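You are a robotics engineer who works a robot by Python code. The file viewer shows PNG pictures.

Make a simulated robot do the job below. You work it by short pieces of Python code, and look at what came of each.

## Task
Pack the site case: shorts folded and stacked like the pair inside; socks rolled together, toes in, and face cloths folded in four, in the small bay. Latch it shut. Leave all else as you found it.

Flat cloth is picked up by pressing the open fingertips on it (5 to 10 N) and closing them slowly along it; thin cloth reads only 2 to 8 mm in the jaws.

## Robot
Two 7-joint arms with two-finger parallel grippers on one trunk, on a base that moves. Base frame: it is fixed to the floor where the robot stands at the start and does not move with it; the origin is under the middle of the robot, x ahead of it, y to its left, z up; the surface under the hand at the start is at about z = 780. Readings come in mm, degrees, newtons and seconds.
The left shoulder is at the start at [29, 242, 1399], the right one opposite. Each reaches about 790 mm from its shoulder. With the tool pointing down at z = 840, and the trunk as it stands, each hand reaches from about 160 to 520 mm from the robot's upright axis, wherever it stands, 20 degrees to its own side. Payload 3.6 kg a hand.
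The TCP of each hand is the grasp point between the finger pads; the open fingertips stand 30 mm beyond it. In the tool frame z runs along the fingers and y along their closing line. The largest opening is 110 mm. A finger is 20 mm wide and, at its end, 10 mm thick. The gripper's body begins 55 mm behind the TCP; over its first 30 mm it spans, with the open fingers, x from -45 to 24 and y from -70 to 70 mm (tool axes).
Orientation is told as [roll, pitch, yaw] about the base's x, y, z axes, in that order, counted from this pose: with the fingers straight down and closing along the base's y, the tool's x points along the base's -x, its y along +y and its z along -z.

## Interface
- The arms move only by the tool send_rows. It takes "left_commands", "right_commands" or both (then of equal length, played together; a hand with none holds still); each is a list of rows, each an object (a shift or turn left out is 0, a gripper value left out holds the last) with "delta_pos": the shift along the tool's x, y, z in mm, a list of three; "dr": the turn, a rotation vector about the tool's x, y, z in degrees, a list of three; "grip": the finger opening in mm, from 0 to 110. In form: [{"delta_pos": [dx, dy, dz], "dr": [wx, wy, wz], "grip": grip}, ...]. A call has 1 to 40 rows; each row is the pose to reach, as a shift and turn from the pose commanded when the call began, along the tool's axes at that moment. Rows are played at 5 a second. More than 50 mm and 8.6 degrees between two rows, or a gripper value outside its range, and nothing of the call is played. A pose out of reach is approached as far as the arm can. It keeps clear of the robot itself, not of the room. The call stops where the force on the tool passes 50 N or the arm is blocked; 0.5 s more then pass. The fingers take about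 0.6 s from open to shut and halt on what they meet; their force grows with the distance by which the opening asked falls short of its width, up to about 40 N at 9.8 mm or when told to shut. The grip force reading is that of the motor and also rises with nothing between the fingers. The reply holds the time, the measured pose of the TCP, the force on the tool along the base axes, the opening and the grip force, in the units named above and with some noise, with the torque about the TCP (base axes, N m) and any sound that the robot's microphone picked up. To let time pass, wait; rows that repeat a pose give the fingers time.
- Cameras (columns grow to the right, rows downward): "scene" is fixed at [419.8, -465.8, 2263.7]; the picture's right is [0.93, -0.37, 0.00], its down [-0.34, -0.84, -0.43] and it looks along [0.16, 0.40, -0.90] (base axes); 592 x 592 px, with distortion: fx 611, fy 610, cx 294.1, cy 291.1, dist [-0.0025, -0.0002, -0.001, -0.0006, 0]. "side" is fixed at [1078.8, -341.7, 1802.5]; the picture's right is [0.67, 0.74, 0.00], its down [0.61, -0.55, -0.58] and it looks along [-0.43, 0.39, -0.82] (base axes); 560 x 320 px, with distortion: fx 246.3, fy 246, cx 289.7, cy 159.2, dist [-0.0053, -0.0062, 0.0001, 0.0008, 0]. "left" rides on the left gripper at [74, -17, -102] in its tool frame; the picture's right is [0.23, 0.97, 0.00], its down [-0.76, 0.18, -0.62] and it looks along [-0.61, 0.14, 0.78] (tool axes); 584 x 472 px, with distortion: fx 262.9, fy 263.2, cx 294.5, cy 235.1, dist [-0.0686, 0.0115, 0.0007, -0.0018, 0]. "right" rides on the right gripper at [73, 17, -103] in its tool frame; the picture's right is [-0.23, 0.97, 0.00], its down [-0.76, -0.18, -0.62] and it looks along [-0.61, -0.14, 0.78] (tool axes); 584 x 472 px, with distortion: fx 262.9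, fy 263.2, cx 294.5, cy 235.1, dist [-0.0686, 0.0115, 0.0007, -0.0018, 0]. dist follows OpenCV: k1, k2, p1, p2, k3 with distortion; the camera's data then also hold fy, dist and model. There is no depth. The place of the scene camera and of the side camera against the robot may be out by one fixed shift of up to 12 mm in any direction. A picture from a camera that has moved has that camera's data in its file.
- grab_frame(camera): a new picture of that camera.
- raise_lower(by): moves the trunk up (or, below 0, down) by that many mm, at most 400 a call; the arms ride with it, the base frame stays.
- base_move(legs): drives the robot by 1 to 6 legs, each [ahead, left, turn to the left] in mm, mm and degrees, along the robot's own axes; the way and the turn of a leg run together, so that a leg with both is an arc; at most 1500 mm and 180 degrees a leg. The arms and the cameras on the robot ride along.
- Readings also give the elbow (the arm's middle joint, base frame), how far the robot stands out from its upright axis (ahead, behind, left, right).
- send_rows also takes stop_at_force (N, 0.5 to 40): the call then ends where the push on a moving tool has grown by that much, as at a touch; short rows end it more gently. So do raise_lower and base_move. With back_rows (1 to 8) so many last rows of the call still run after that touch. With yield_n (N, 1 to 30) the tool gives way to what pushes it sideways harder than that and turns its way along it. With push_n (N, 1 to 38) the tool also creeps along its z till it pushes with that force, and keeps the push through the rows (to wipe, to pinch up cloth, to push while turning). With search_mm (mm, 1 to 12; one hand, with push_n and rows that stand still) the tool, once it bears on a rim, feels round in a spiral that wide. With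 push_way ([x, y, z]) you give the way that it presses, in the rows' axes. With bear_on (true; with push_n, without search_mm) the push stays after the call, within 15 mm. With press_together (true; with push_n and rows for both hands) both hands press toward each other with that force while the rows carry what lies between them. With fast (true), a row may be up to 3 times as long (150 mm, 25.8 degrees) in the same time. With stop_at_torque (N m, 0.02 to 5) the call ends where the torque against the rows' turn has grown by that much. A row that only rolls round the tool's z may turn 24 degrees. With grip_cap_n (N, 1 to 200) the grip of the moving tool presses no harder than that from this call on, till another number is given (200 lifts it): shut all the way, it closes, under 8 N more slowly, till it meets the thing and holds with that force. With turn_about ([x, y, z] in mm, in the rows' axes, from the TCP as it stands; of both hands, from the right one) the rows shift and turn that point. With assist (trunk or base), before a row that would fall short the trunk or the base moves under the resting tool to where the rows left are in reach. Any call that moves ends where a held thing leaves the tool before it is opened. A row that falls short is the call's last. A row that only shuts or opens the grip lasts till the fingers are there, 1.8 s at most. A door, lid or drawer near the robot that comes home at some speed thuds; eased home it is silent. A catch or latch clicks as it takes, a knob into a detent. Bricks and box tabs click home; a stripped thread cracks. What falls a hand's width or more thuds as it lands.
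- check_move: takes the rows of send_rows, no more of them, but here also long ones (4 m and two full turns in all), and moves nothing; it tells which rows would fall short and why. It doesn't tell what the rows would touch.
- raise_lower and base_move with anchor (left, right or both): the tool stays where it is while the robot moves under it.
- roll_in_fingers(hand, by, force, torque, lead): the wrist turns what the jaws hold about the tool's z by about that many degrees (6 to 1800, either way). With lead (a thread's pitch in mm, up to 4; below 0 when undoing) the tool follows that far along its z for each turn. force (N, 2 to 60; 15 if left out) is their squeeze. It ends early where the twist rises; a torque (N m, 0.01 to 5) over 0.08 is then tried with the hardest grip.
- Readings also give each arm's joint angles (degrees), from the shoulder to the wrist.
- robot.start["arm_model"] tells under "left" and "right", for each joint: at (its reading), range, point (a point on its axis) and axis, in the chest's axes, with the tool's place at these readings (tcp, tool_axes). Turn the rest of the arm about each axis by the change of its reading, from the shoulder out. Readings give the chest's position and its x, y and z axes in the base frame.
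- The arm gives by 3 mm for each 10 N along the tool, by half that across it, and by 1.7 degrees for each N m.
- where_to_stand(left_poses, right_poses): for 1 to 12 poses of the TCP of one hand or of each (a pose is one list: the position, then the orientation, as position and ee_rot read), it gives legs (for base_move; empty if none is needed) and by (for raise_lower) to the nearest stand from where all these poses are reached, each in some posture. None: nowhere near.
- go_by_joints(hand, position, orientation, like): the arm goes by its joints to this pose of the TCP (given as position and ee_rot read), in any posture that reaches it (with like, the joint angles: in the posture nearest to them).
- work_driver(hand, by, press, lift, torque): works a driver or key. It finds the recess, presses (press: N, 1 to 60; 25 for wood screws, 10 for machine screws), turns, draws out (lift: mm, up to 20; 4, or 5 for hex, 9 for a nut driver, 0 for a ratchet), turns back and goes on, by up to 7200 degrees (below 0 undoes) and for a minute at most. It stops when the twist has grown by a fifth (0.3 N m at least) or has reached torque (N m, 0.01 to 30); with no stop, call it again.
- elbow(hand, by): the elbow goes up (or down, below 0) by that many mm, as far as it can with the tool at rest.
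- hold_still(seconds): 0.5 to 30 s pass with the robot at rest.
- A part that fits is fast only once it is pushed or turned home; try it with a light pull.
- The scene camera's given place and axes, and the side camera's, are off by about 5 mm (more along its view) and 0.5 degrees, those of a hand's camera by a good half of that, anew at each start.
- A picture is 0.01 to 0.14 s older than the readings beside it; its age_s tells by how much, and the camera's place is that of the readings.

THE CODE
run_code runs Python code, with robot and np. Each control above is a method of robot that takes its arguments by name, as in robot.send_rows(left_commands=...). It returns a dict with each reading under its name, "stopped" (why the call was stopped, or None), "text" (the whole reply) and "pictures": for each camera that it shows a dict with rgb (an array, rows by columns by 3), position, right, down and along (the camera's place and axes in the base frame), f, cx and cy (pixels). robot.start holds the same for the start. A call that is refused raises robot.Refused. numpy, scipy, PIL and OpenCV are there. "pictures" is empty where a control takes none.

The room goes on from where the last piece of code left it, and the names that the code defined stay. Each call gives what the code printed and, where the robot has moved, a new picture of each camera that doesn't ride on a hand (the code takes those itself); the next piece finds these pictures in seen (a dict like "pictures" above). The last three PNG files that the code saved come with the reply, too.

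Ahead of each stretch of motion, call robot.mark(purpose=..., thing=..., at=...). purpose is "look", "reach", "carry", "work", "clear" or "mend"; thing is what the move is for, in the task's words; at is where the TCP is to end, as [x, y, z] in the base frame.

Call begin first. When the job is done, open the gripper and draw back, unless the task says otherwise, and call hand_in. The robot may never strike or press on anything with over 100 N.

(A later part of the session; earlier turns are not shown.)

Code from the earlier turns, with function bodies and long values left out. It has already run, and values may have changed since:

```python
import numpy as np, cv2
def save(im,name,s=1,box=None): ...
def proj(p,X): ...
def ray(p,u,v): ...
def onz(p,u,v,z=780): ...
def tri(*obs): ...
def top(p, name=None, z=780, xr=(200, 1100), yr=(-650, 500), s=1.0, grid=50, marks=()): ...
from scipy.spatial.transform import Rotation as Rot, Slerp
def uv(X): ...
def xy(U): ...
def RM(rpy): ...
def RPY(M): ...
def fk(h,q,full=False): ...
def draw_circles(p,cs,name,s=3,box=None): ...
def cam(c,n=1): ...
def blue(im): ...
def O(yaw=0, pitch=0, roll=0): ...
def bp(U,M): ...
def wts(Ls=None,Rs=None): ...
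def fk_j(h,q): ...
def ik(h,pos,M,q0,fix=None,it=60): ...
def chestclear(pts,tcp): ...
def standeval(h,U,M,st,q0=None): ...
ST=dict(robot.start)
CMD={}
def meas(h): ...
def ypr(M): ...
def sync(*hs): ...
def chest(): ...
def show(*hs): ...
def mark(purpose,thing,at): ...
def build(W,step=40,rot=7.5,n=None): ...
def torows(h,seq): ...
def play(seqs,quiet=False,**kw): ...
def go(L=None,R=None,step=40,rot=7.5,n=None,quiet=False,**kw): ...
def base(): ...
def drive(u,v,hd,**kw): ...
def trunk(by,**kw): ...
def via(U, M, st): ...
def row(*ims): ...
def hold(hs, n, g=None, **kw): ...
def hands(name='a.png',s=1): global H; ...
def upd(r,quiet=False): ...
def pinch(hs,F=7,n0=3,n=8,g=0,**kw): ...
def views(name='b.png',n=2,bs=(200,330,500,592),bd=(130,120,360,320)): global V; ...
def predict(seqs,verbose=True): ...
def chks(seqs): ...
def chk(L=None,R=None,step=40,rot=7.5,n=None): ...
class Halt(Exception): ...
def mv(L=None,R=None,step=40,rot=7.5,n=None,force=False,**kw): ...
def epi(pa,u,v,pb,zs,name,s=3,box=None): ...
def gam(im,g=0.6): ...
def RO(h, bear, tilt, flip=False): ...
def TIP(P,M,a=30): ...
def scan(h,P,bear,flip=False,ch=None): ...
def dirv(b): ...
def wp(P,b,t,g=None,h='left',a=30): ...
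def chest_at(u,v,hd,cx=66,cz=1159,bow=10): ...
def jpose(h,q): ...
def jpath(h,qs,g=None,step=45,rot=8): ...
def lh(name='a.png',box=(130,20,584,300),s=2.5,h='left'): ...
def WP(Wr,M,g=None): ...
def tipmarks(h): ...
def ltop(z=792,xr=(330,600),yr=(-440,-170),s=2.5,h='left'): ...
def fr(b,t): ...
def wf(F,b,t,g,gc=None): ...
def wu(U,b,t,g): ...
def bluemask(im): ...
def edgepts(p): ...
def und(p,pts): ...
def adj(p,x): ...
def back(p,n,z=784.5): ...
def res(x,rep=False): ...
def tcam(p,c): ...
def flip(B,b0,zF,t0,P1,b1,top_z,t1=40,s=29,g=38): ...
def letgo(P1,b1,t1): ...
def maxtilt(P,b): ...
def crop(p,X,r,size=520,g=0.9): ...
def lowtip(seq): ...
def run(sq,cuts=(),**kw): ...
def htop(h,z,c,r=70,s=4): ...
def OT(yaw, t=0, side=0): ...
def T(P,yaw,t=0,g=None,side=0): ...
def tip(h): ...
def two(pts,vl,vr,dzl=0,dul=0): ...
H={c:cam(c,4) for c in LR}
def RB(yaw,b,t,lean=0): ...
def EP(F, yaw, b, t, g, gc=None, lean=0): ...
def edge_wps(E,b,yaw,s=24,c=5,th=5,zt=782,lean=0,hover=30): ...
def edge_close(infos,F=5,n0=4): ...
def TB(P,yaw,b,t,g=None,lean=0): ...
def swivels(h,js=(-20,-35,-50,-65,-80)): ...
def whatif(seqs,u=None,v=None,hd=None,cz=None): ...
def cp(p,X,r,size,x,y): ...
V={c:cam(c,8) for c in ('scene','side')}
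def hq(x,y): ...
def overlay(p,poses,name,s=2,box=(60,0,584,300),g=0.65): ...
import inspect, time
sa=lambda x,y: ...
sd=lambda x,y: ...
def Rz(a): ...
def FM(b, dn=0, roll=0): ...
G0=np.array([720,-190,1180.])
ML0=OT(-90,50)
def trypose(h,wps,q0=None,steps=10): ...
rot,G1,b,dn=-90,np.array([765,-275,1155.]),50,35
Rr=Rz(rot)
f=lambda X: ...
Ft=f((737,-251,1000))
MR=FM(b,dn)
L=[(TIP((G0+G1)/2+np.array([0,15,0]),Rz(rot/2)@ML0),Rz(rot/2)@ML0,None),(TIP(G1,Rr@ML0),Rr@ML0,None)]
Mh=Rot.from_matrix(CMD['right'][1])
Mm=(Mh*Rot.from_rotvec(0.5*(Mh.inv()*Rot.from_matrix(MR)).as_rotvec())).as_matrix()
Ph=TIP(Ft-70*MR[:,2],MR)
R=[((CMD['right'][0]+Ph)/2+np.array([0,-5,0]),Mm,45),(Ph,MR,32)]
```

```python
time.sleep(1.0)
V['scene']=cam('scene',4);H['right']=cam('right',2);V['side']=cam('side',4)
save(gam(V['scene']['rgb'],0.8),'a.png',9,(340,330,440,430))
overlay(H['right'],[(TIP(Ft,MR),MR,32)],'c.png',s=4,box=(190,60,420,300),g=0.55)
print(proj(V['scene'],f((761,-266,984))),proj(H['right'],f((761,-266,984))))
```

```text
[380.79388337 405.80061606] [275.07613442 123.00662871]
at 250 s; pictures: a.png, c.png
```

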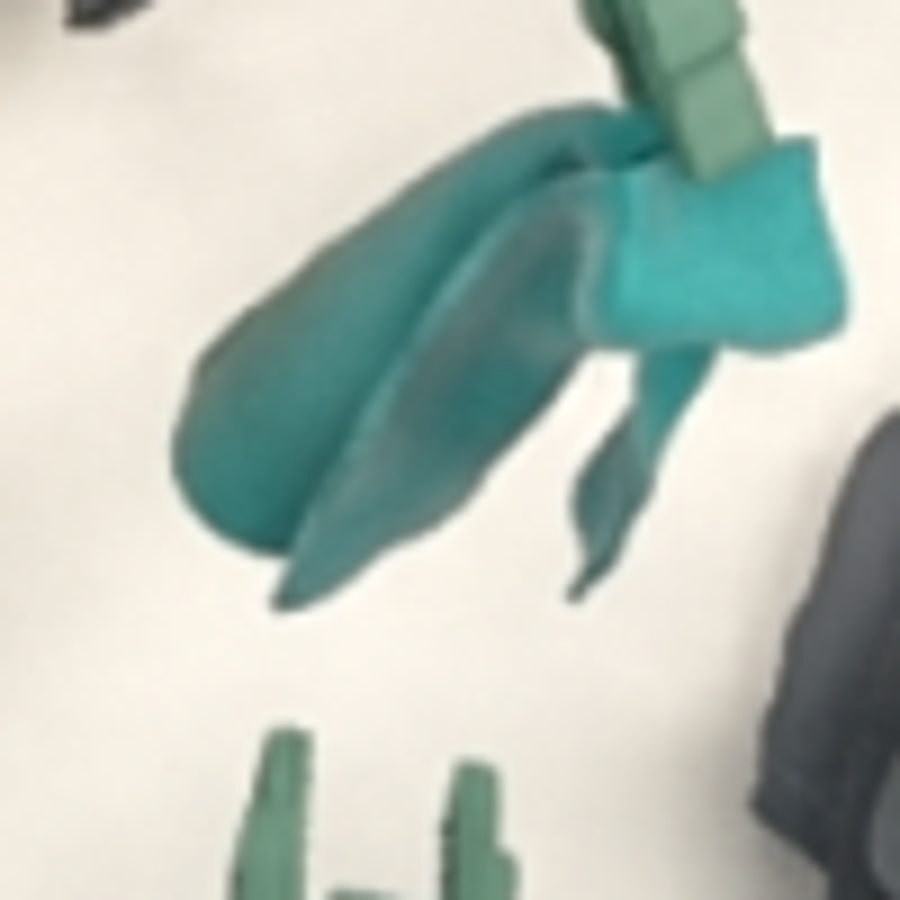

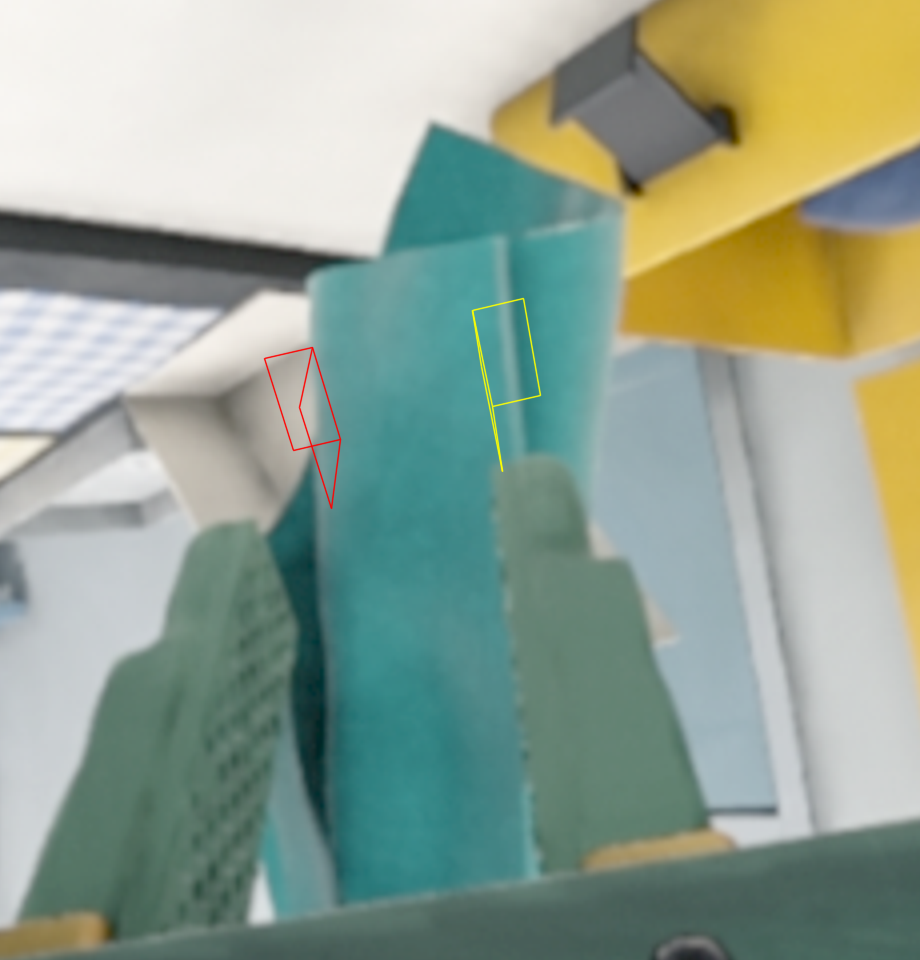

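```python
S=V['scene'];P=H['right']
sa=lambda x,y:(S,340+x/9-0.5,330+y/9-0.5)
sr=lambda x,y:(P,190+x/4-0.5,60+y/4-0.5)
A=tri(sa(275,606),sr(502,236));print('A',A)
for s_ in [(440,522),(385,552),(470,492)]:
    print('ridge',s_,tri(sa(*s_),sr(312,275)))
for s_ in [(300,540),(320,490),(350,420)]:
  for r_ in [(508,320),(515,400),(521,460),(530,650)]:
    t=tri(sa(*s_),sr(*r_))
    if np.abs(np.array(t[1])).max()<2.5: print('root',s_,r_,t)
for s_ in [(280,553),(200,520),(175,450)]:
  for r_ in [(618,210),(560,225),(520,234)]:
    t=tri(sa(*s_),sr(*r_))
    if np.abs(np.array(t[1])).max()<3.5: print('cone',s_,r_,t)
```

```text
A (array([ 679.03666242, -286.40172068,  956.49801644]), [array([-0.6, -0.1]), array([-1.7,  0.6])])
ridge (440, 522) (array([ 730.62871776, -287.16533225,  942.91270119]), [array([0.2, 0. ]), array([ 0.4, -0.1])])
ridge (385, 552) (array([ 717.10048704, -291.69622604,  947.53370477]), [array([2.6, 0.7]), array([ 6.8, -1.6])])
ridge (470, 492) (array([ 740.68413715, -281.83121031,  938.960476  ]), [array([-0.9, -0.3]), array([-2.2,  0.6])])
root (300, 540) (508, 320) (array([ 689.76776558, -277.21954587,  968.00730192]), [array([-0.9, -0.1]), array([-2.4,  0.8])])
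root (300, 540) (515, 400) (array([ 686.65713973, -281.23594321,  984.82040851]), [array([-0.2, -0.1]), array([-0.6,  0.2])])
root (300, 540) (521, 460) (array([ 684.32551507, -284.11247497,  996.97357612]), [array([ 0.2, -0. ]), array([ 0.6, -0.2])])
root (320, 490) (521, 460) (array([ 694.30466943, -274.72766037,  994.90839913]), [array([-0.5, -0.1]), array([-1.4,  0.4])])
root (350, 420) (530, 650) (array([ 700.79031822, -272.61458137, 1033.24069016]), [array([0.3, 0. ]), array([ 0.9, -0.2])])
cone (200, 520) (560, 225) (array([ 679.90079445, -259.78546636,  948.71537765]), [array([1.2, 0. ]), array([ 3.1, -1.1])])
cone (175, 450) (618, 210) (array([ 682.98664202, -238.51072224,  942.01436439]), [array([-0.2, -0. ]), array([-0.5,  0.2])])
at 250 s; pictures: none, as the robot has not moved
```

```python
MR=FM(12,35); Ft=np.array([704,-288,967.])
chk(R=[(TIP(Ft-55*MR[:,2],MR),MR,26),(TIP(Ft,MR),MR,26)])
mark('reach','teal face cloth',TIP(Ft,MR))
mv(R=[(TIP(Ft-60*MR[:,2]+np.array([0,-4,0]),MR),MR,26),(TIP(Ft-42*MR[:,2],MR),MR,26)])
H['right']=cam('right',2);V['scene']=cam('scene',3)
save(gam(V['scene']['rgb'],0.8),'a.png',8,(330,330,440,440))
overlay(H['right'],[(TIP(Ft,MR),MR,26)],'c.png',s=4,box=(190,60,420,300),g=0.55)
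```

```text
pred right 8 rows; elbow v -344.0 -298.0 zmin 891.0 q [28, -23, -12, 120, 138, 104, 132] err 0 []
  pred right 7 rows; elbow v -347.0 -299.0 zmin 891.0 q [27, -23, -13, 128, 131, 116, 126] err 0 []
   stops so far : 1
R [ 646.  -300.4 1008.4] ypr [12. 55.  0.] F [-1.  -1.8 -0.1] gap 25.8 gf 0.1 elb [ 330. -362.  880.] q [30, -11, -19, 128, 137, 118, 139]
at 253 s; pictures: scene, side, a.png, c.png
```

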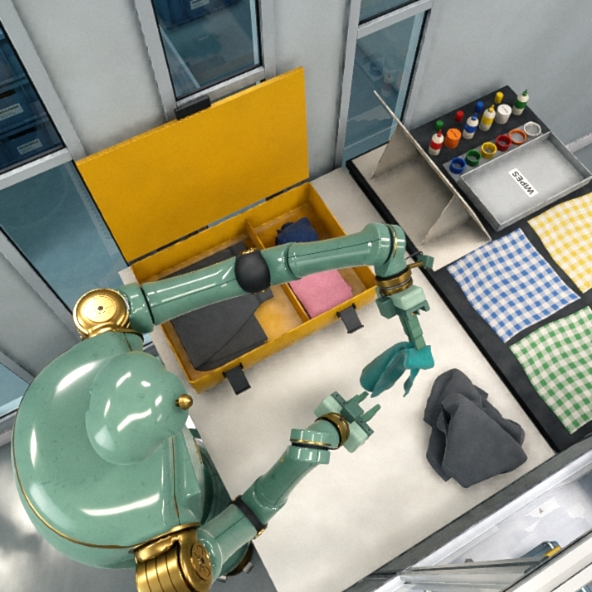

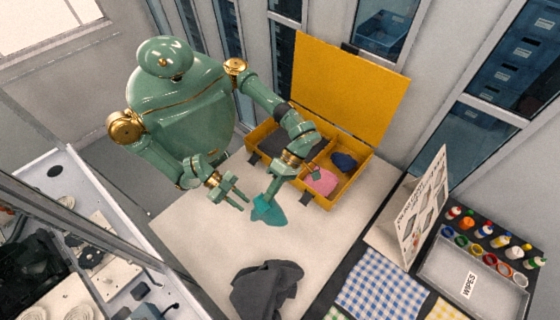

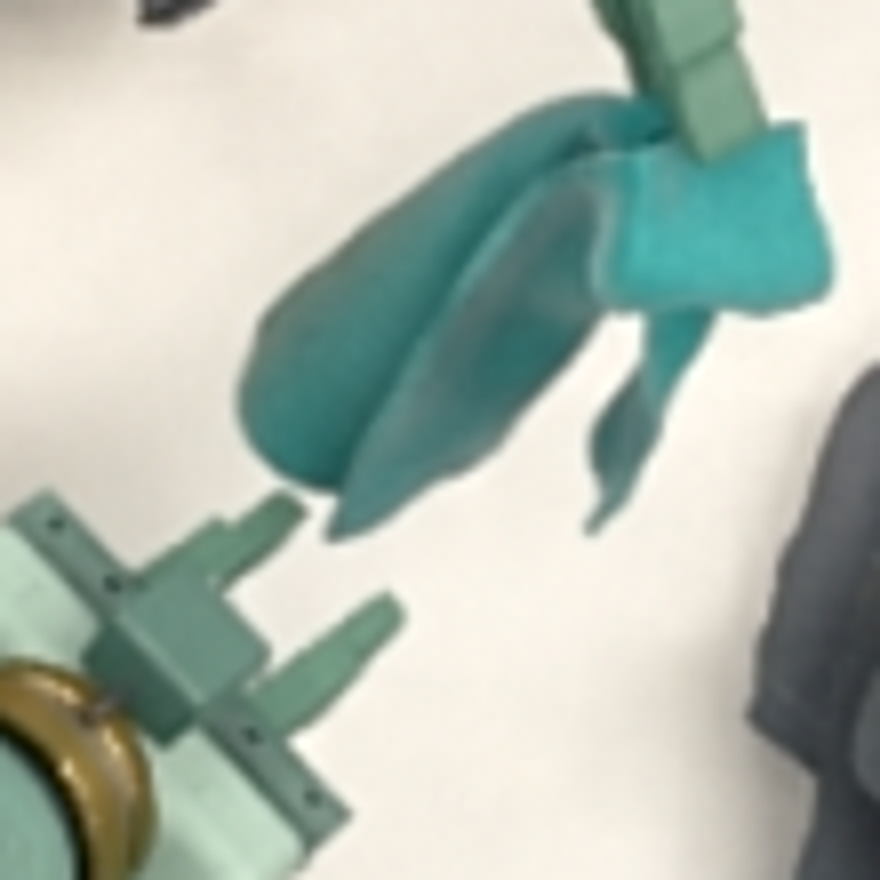

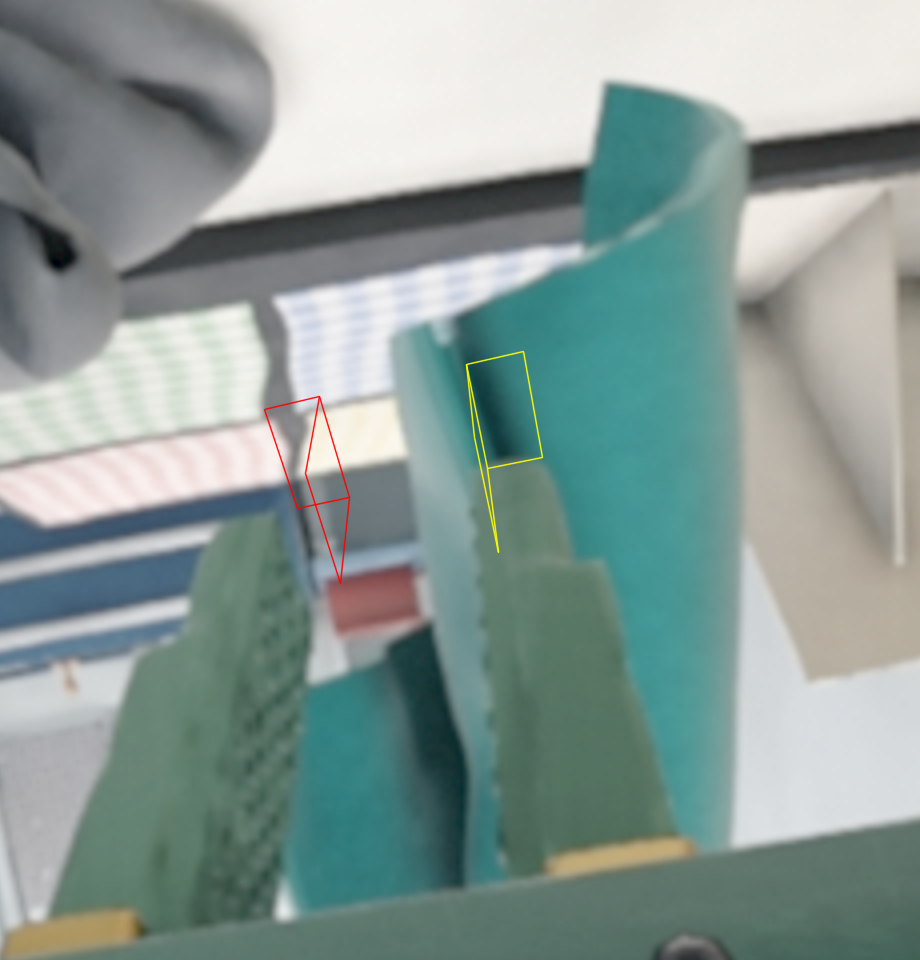

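```python
S=V['scene'];P2=H['right']
sa=lambda x,y:(S,330+x/8-0.5,330+y/8-0.5)
sr2=lambda x,y:(P2,190+x/4-0.5,60+y/4-0.5)
for nm,t in [('A',tri(sa(330,540),sr2(440,322))),('A3',tri(sa(330,540),sr2(440,322),sr(502,236))),('Ahh',tri(sr2(440,322),sr(502,236))),('root',tri(sr2(475,450),sr(515,400))),('root',tri(sr2(475,450),sr(512,360))),('ridge',tri(sr2(392,340),sr(312,275))),('cone',tri(sr2(690,200),sr(618,210))),('D',tri(sr2(606,84),sr(432,123)))]:
    print(nm,t[0].round(1),np.round(t[1],1).tolist(),(MR.T@(t[0]-Ft)).round(1))
```

```text
A [ 681.4 -284.9  955.1] [[-0.9, -1.2], [-4.9, 0.2]] [ 22.1   7.8 -10.8]
A3 [ 680.3 -284.7  955.6] [[-1.3, -1.1], [-4.2, 0.4], [-1.6, 0.4]] [ 22.3   8.2 -11.9]
Ahh [ 680.9 -282.   955.1] [[-0.3, -0.7], [0.1, 0.6]] [ 22.   10.7 -10.6]
root [ 688.3 -278.4  979.4] [[2.2, 6.7], [-1.0, -5.8]] [ -2.5  12.7 -18.1]
root [ 686.6 -279.1  975.9] [[0.4, 1.1], [-0.2, -1.0]] [  1.4  12.3 -17.5]
ridge [ 735.1 -283.8  941. ] [[-0.0, -0.1], [0.0, 0.1]] [ 3.4 -2.4 40.6]
cone [ 683.3 -237.2  941.4] [[0.1, 0.1], [-0.0, -0.1]] [26.5 54.   6.7]
D [ 741.6 -226.1  890.4] [[-0.1, -0.4], [0.0, 0.3]] [34.2 52.7 84.6]
at 253 s; pictures: none, as the robot has not moved
```

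```python
Ft2=Ft+MR@np.array([3,9,4.])
mark('reach','teal face cloth',TIP(Ft2,MR))
mv(R=[(TIP(Ft2-36*MR[:,2],MR),MR,26),(TIP(Ft2,MR),MR,26)],n=[1,2])
H['right']=cam('right',1);save(gam(H['right']['rgb'],0.55),'a.png',3,(190,60,420,300))
mv(R=[(TIP(Ft2,MR),MR,0)],n=[1])
H['right']=cam('right',1);save(gam(H['right']['rgb'],0.55),'b.png',3,(190,60,420,300))
```

```text
pred right 3 rows; elbow v -352.0 -342.0 zmin 879.0 q [29, -14, -18, 119, 141, 104, 143] err 0 []
   stops so far : 1
R [ 679.1 -284.   979.1] ypr [12. 55.  0.] F [-1.1 -1.7 -0.2] gap 25.8 gf 0.0 elb [ 330. -358.  881.] q [30, -11, -20, 119, 143, 105, 146]
  pred right 1 rows; elbow v -358.0 -358.0 zmin 881.0 q [30, -11, -20, 119, 143, 105, 147] err 0 []
   stops so far : 1
R [ 679.4 -284.1  979.8] ypr [12. 55.  0.] F [-1.1 -2.1 -0.2] gap 2.7 gf 40.1 elb [ 330. -358.  881.] q [30, -11, -20, 119, 143, 105, 146]
at 256 s; pictures: scene, side, a.png, b.png
```

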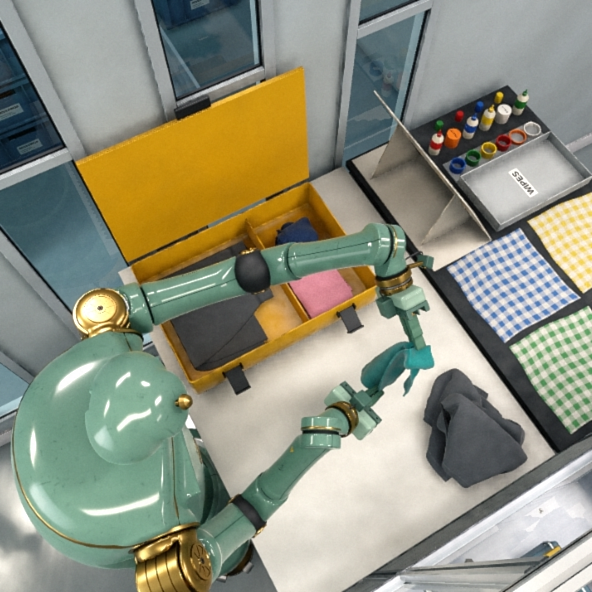

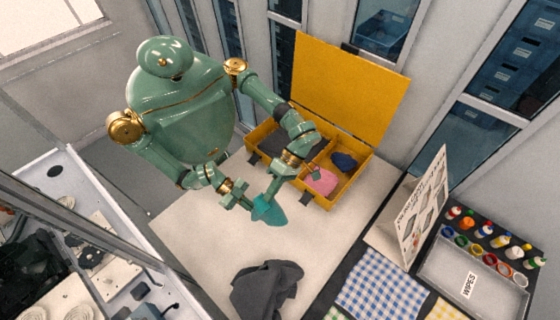

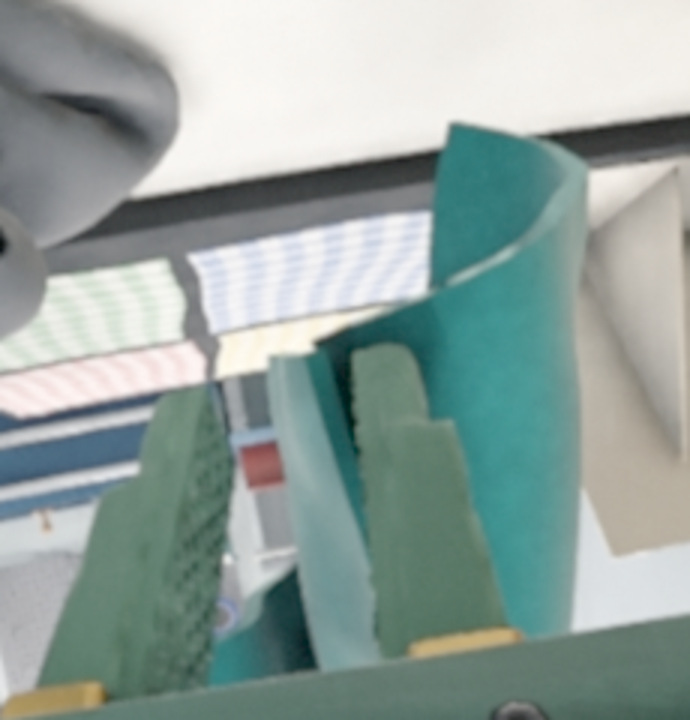

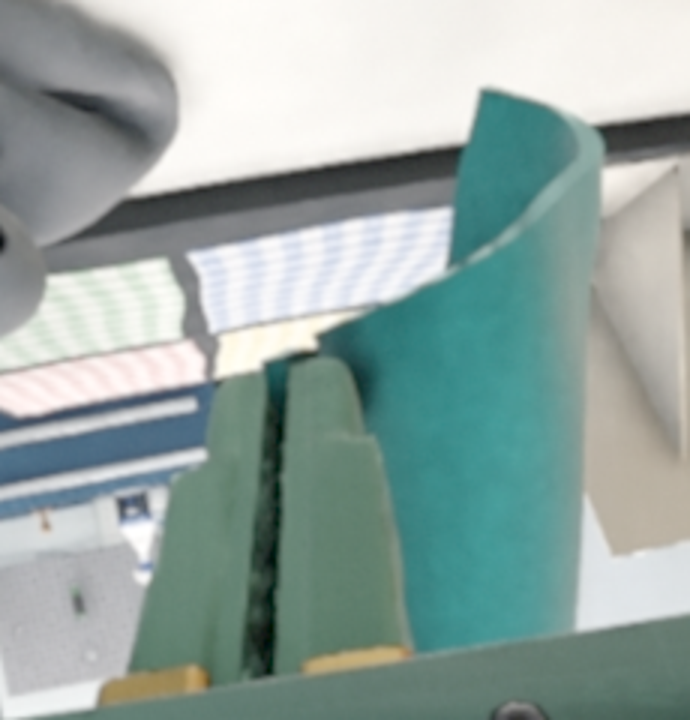

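```python
def slerp(Ma,Mb,s):
    return Ma@Rot.from_rotvec(s*Rot.from_matrix(Ma.T@Mb).as_rotvec()).as_matrix()
MRa=CMD['right'][1]; MLa=CMD['left'][1]
print(OT(90,50,-8).round(2))
for tR,side,yw in [((720,-320,1165),-8,90),((720,-320,1165),-20,70),((740,-310,1165),-15,80)]:
    MRb=OT(yw,55,side); MLb=FM(-75,35)
    R=[(TIP(np.array([712,-310,1060.]),slerp(MRa,MRb,.5)),slerp(MRa,MRb,.5),None),(TIP(np.array(tR,float),MRb),MRb,None),(TIP(np.array(tR,float),MRb),MRb,None)]
    L=[(TIP(np.array([750,-190,1130.]),slerp(MLa,MLb,.15)),slerp(MLa,MLb,.15),None),(TIP(np.array([730,-160,1060.]),slerp(MLa,MLb,.5)),slerp(MLa,MLb,.5),None),(TIP(np.array([700,-140,1020.]),MLb),MLb,40)]
    print(tR,side,yw); chk(L=L,R=R)
```

```text
[[-0.   -0.64  0.77]
 [-0.99 -0.11 -0.09]
 [ 0.14 -0.76 -0.64]]
(720, -320, 1165) -8 90
  pred left 21 rows; elbow v 49.0 229.0 zmin 1013.0 q [59, 41, -36, 109, 106, -80, 4] err 0 []
  pred right 21 rows; elbow v -518.0 -376.0 zmin 887.0 q [87, 16, -48, 111, 155, 141, 80] err 0 []
(720, -320, 1165) -20 70
  pred left 19 rows; elbow v 51.0 229.0 zmin 1012.0 q [59, 41, -36, 109, 106, -80, 4] err 0 []
  pred right 19 rows; elbow v -507.0 -377.0 zmin 889.0 q [89, 14, -53, 109, 143, 150, 86] err 0 []
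(740, -310, 1165) -15 80
  pred left 19 rows; elbow v 51.0 229.0 zmin 1012.0 q [59, 41, -36, 109, 106, -80, 4] err 0 []
  pred right 19 rows; elbow v -494.0 -379.0 zmin 888.0 q [88, 12, -50, 105, 149, 142, 83] err 0 []
at 258 s; pictures: scene, side
```

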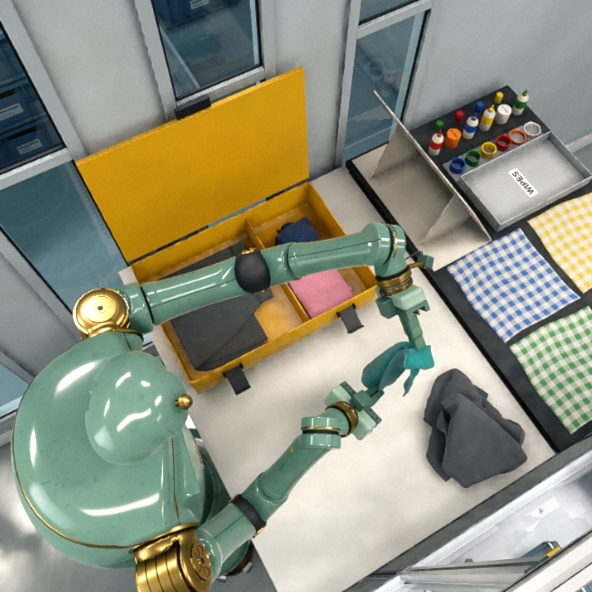

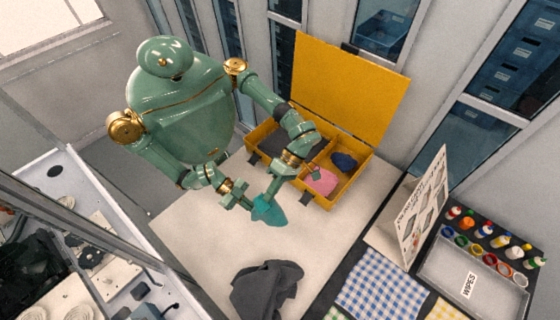

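```python
MRb=OT(80,55,-15); MLb=FM(-80,35)
def TP(P,M,g=None): return (TIP(np.array(P,float),M),M,g)
R=[TP((708,-300,1000),slerp(MRa,MRb,.2)),TP((718,-320,1075),slerp(MRa,MRb,.55)),TP((736,-315,1150),slerp(MRa,MRb,.9)),TP((740,-310,1165),MRb)]
L=[TP((760,-200,1130),slerp(MLa,MLb,.2)),TP((745,-155,1060),slerp(MLa,MLb,.55)),TP((735,-200,995),slerp(MLa,MLb,.9)),TP((735,-243,975),MLb)]
mark('work','teal face cloth',R[-1][0])
mv(L=L,R=R)
V['scene']=cam('scene',1);V['side']=cam('side',1)
save(row(crop(V['scene'],(735,-270,1020),220,600),crop(V['side'],(735,-270,1020),220,600)),'b.png')
hands('a.png')
```

```text
pred left 15 rows; elbow v 62.0 175.0 zmin 996.0 q [63, 22, -43, 89, 99, -78, -6] err 0 []
  pred right 15 rows; elbow v -497.0 -375.0 zmin 887.0 q [88, 12, -51, 105, 149, 142, 83] err 0 []
   stops so far : 1
L [ 730.3 -219.8  990.1] ypr [-80.  55.   0.] F [-0.1  1.2 -0.9] gap 6.5 gf 13.2 elb [518. 128. 993.] q [63, 21, -42, 89, 98, -78, -7]
R [ 714.5 -306.  1181.4] ypr [ 84.  -7. -56.] F [-1.  -2.1 -0.9] gap 2.7 gf 40.2 elb [ 488. -495. 1109.] q [88, 12, -50, 105, 149, 142, 83]
at 264 s; pictures: scene, side, b.png, a.png
```

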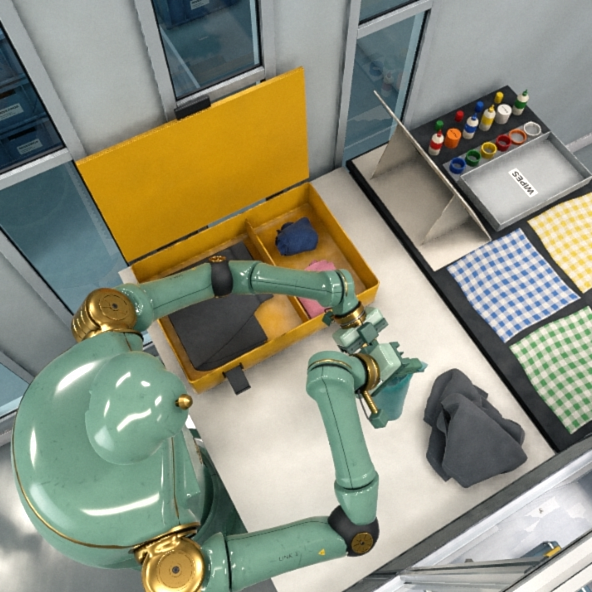

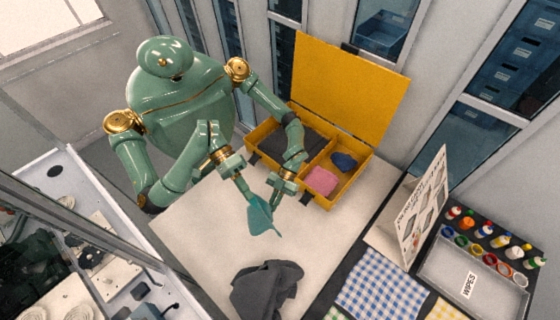

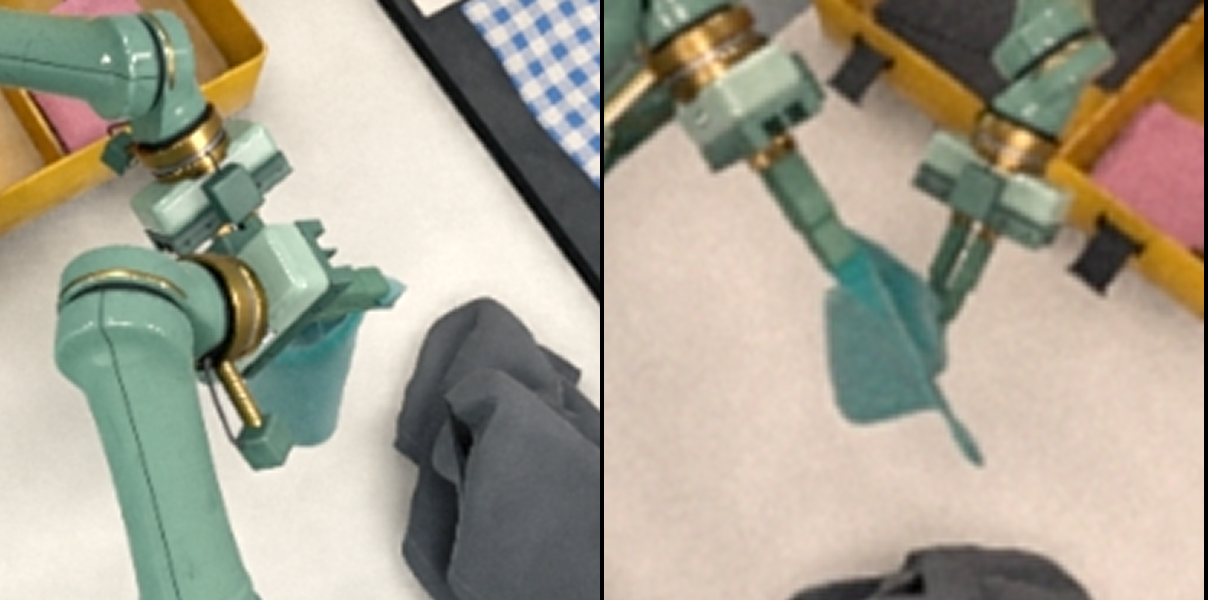

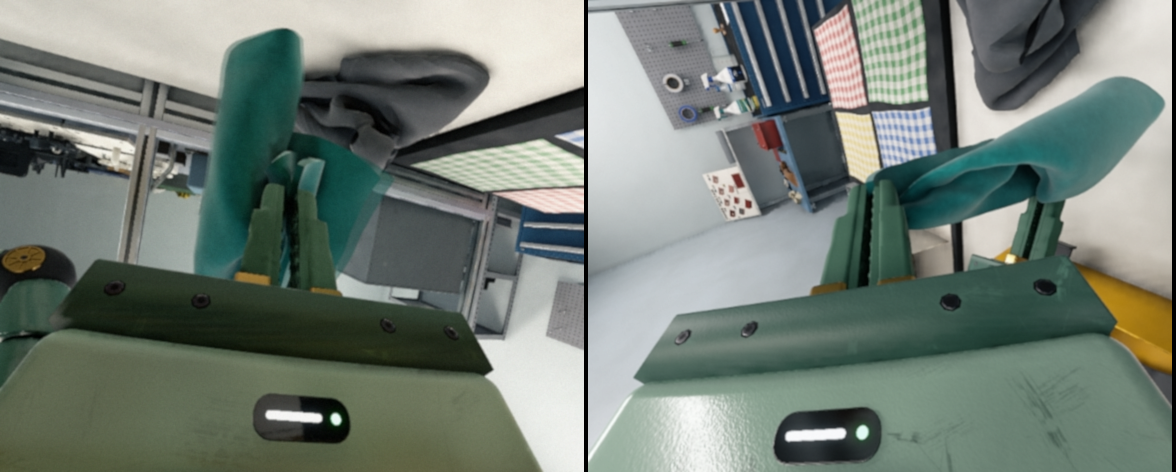

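```python
mark('work','teal face cloth',CMD['left'][0])
mv(L=[TP((735,-243,975),MLb,30)],n=[1])
time.sleep(1.2)
V['scene']=cam('scene',2);V['side']=cam('side',2)
save(row(crop(V['scene'],(735,-270,1000),220,600),crop(V['side'],(735,-270,1000),220,600)),'b.png')
hands('a.png')
```

```text
pred left 1 rows; elbow v 129.0 129.0 zmin 994.0 q [63, 22, -42, 89, 99, -78, -6] err 0 []
   stops so far : 1
L [ 731.1 -219.5  990. ] ypr [-80.  55.  -0.] F [-0.1  1.1 -1. ] gap 30.4 gf 0.0 elb [518. 128. 994.] q [63, 21, -42, 88, 99, -78, -7]
at 269 s; pictures: scene, side, b.png, a.png
```

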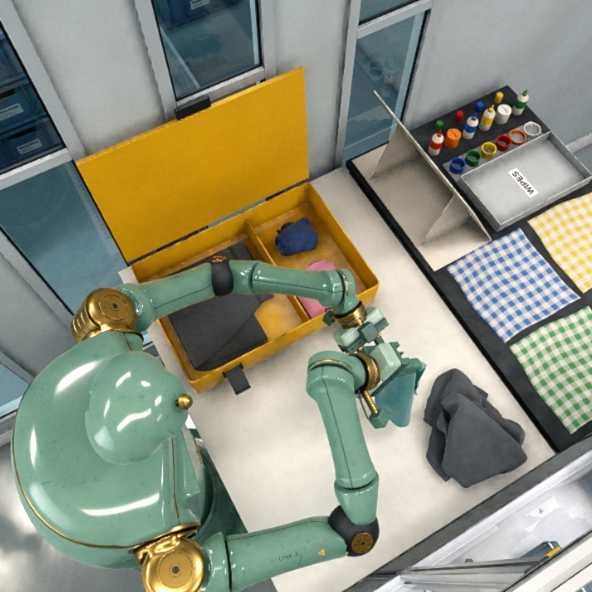

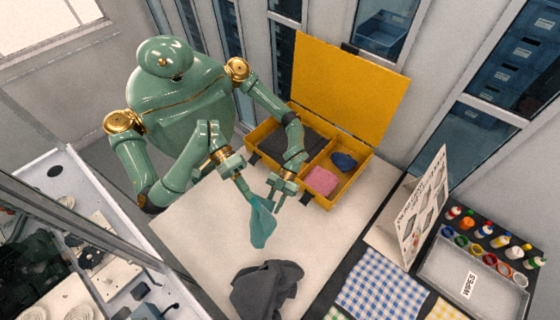

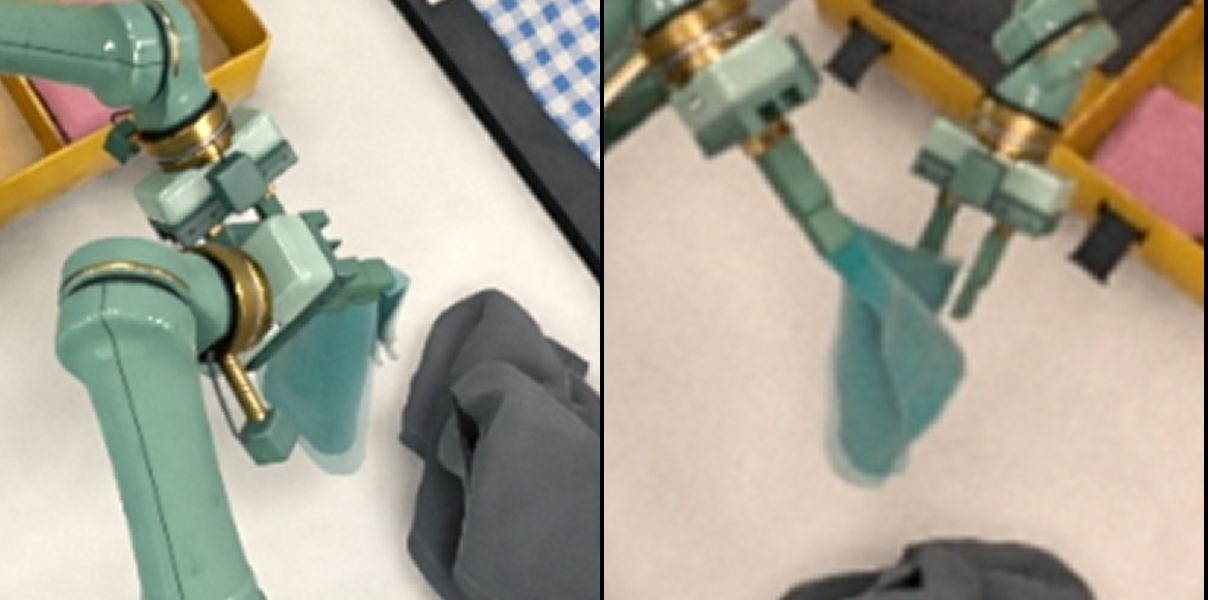

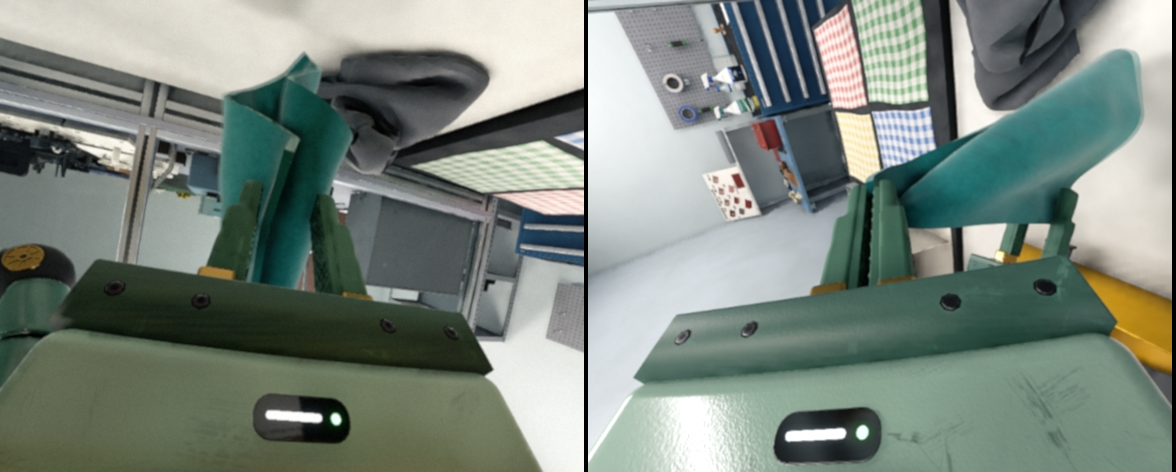

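```python
time.sleep(1.0)
H['left']=cam('left',2);H['right']=cam('right',2);V['side']=cam('side',5)
save(gam(H['left']['rgb'],0.55),'a.png',4,(190,40,400,300))
save(gam(H['right']['rgb'],0.6),'b.png',5,(380,120,560,280))
save(gam(V['side']['rgb'],0.8),'c.png',14,(240,175,300,250))
```

```text
at 271 s; pictures: a.png, b.png, c.png
```

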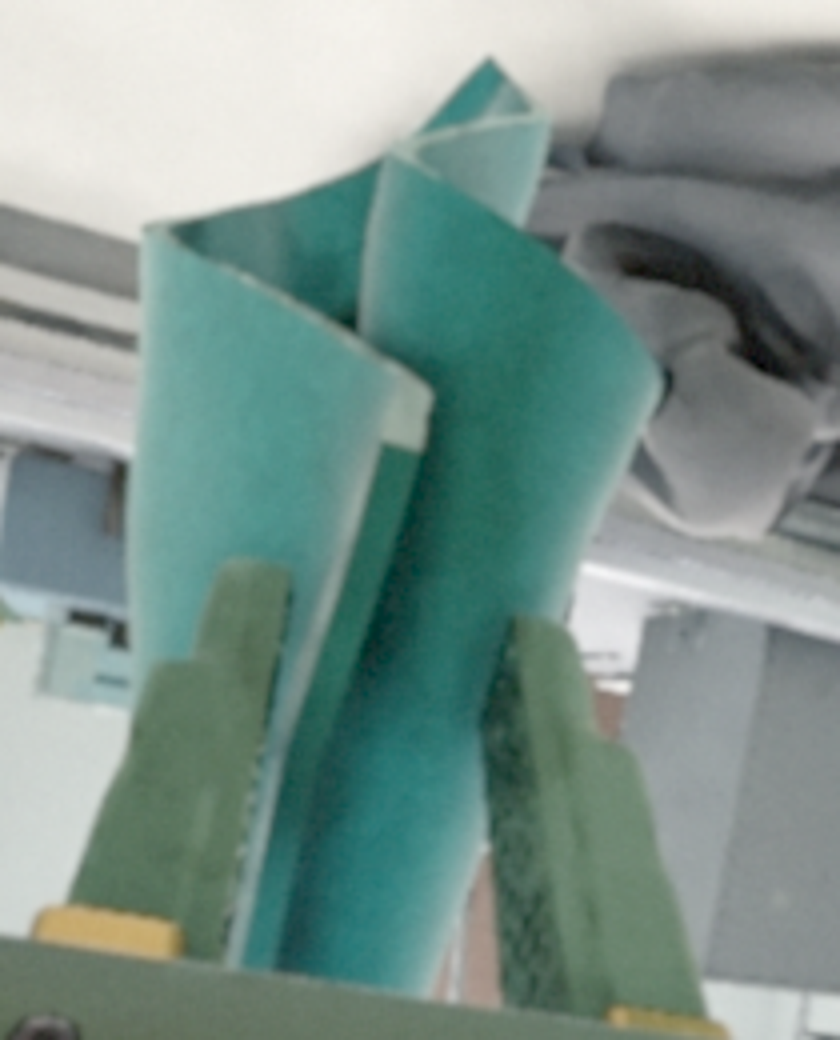

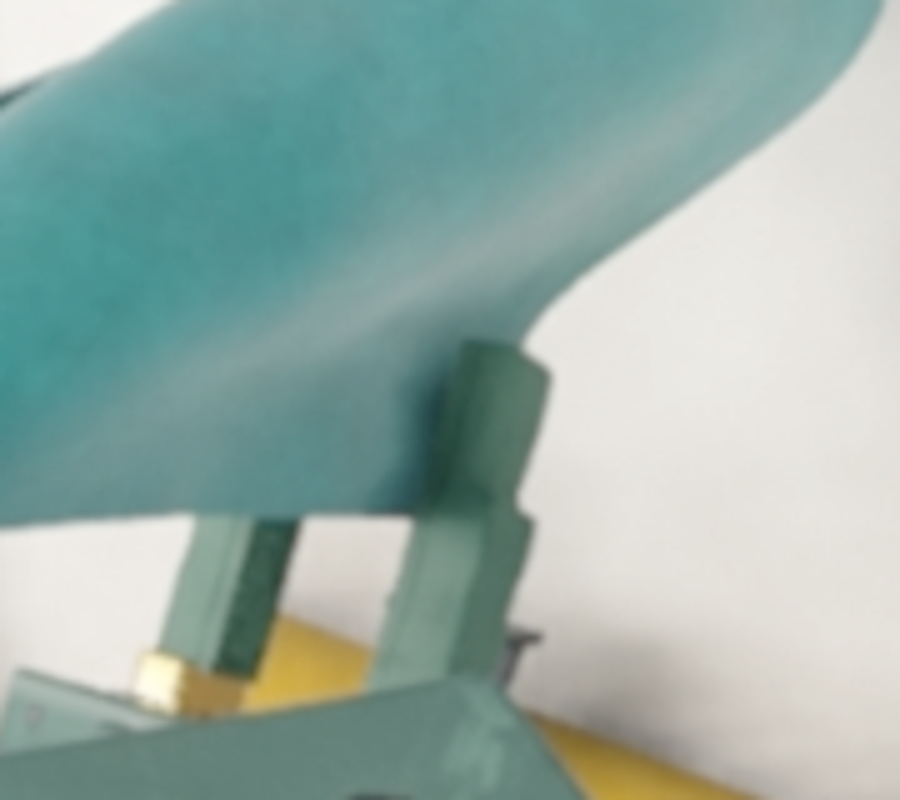

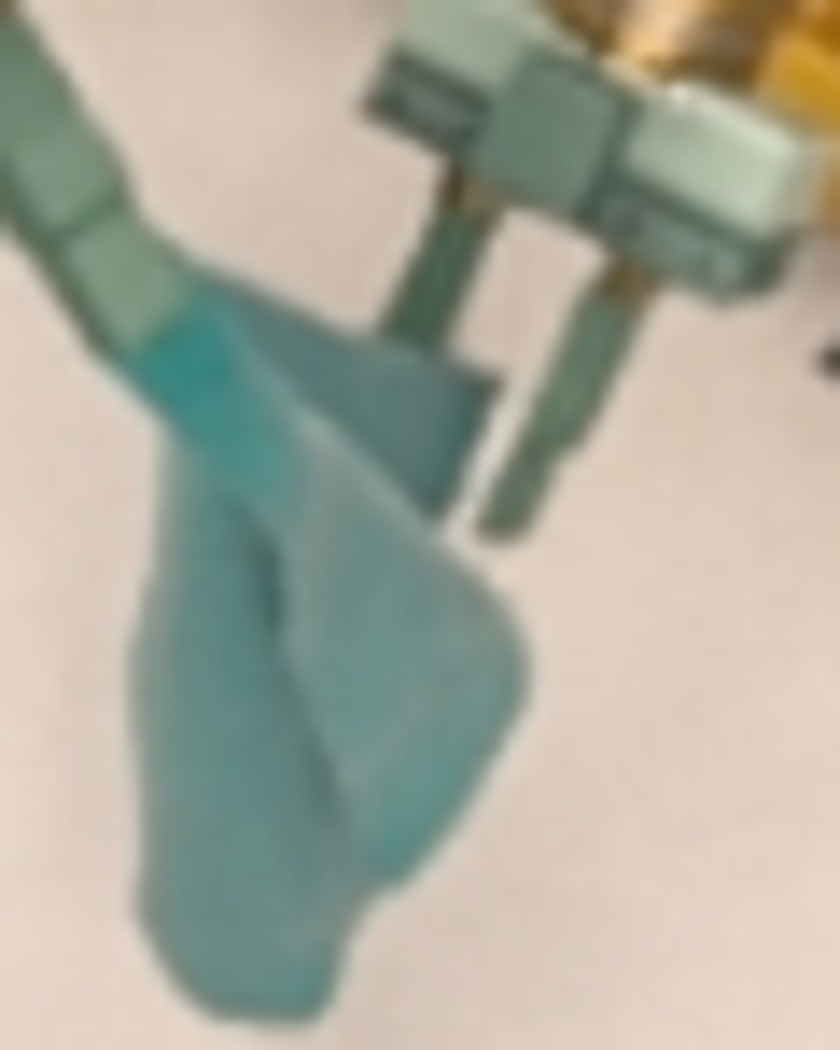

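```python
P=H['left'];D=V['side']
sl=lambda x,y:(P,190+x/4-0.5,40+y/4-0.5)
sd=lambda x,y:(D,240+x/14-0.5,175+y/14-0.5)
tl=tip('left')
for nm,t in [('C0',tri(sl(420,452),sd(500,378))),('C0b',tri(sl(385,447),sd(500,378))),('edge',tri(sl(290,740),sd(420,350))),('edge',tri(sl(270,850),sd(380,335))),('bulge',tri(sl(660,385),sd(528,670))),('low',tri(sl(490,58),sd(380,890))),('low',tri(sl(490,58),sd(300,1020))),('l',tri(sl(145,228),sd(150,930)))]:
    print(nm,t[0].round(1),np.round(t[1],1).tolist(),(MLb.T@(t[0]-tl)).round(1))
```

```text
C0 [ 725.3 -209.1  959. ] [[6.5, -0.3], [-0.7, -0.3]] [ 31.7  -3.8 -21.4]
C0b [ 723.2 -209.3  958.8] [[10.9, -0.7], [-1.1, -0.6]] [ 32.   -5.8 -21.4]
edge [ 718.3 -227.3  993.6] [[2.0, -0.3], [-0.2, -0.1]] [ -6.1 -13.8 -27.6]
edge [ 716.9 -235.8 1009.7] [[-3.6, 0.7], [0.4, 0.4]] [-24.  -16.6 -30.2]
bulge [ 776.5 -256.8  924.7] [[4.2, 0.0], [-0.7, -0.2]] [27.8 38.4 44. ]
low [ 758.1 -312.3  843.1] [[10.8, -0.4], [-2.2, -0.9]] [ 65.1  10.7 132.9]
low [ 763.7 -348.3  820.8] [[5.6, -0.3], [-1.3, -0.5]] [ 62.6   9.9 175.6]
l [ 709.7 -364.4  874.5] [[26.1, -0.9], [-5.1, -4.2]] [ 14.8 -46.1 150.1]
at 271 s; pictures: none, as the robot has not moved
```

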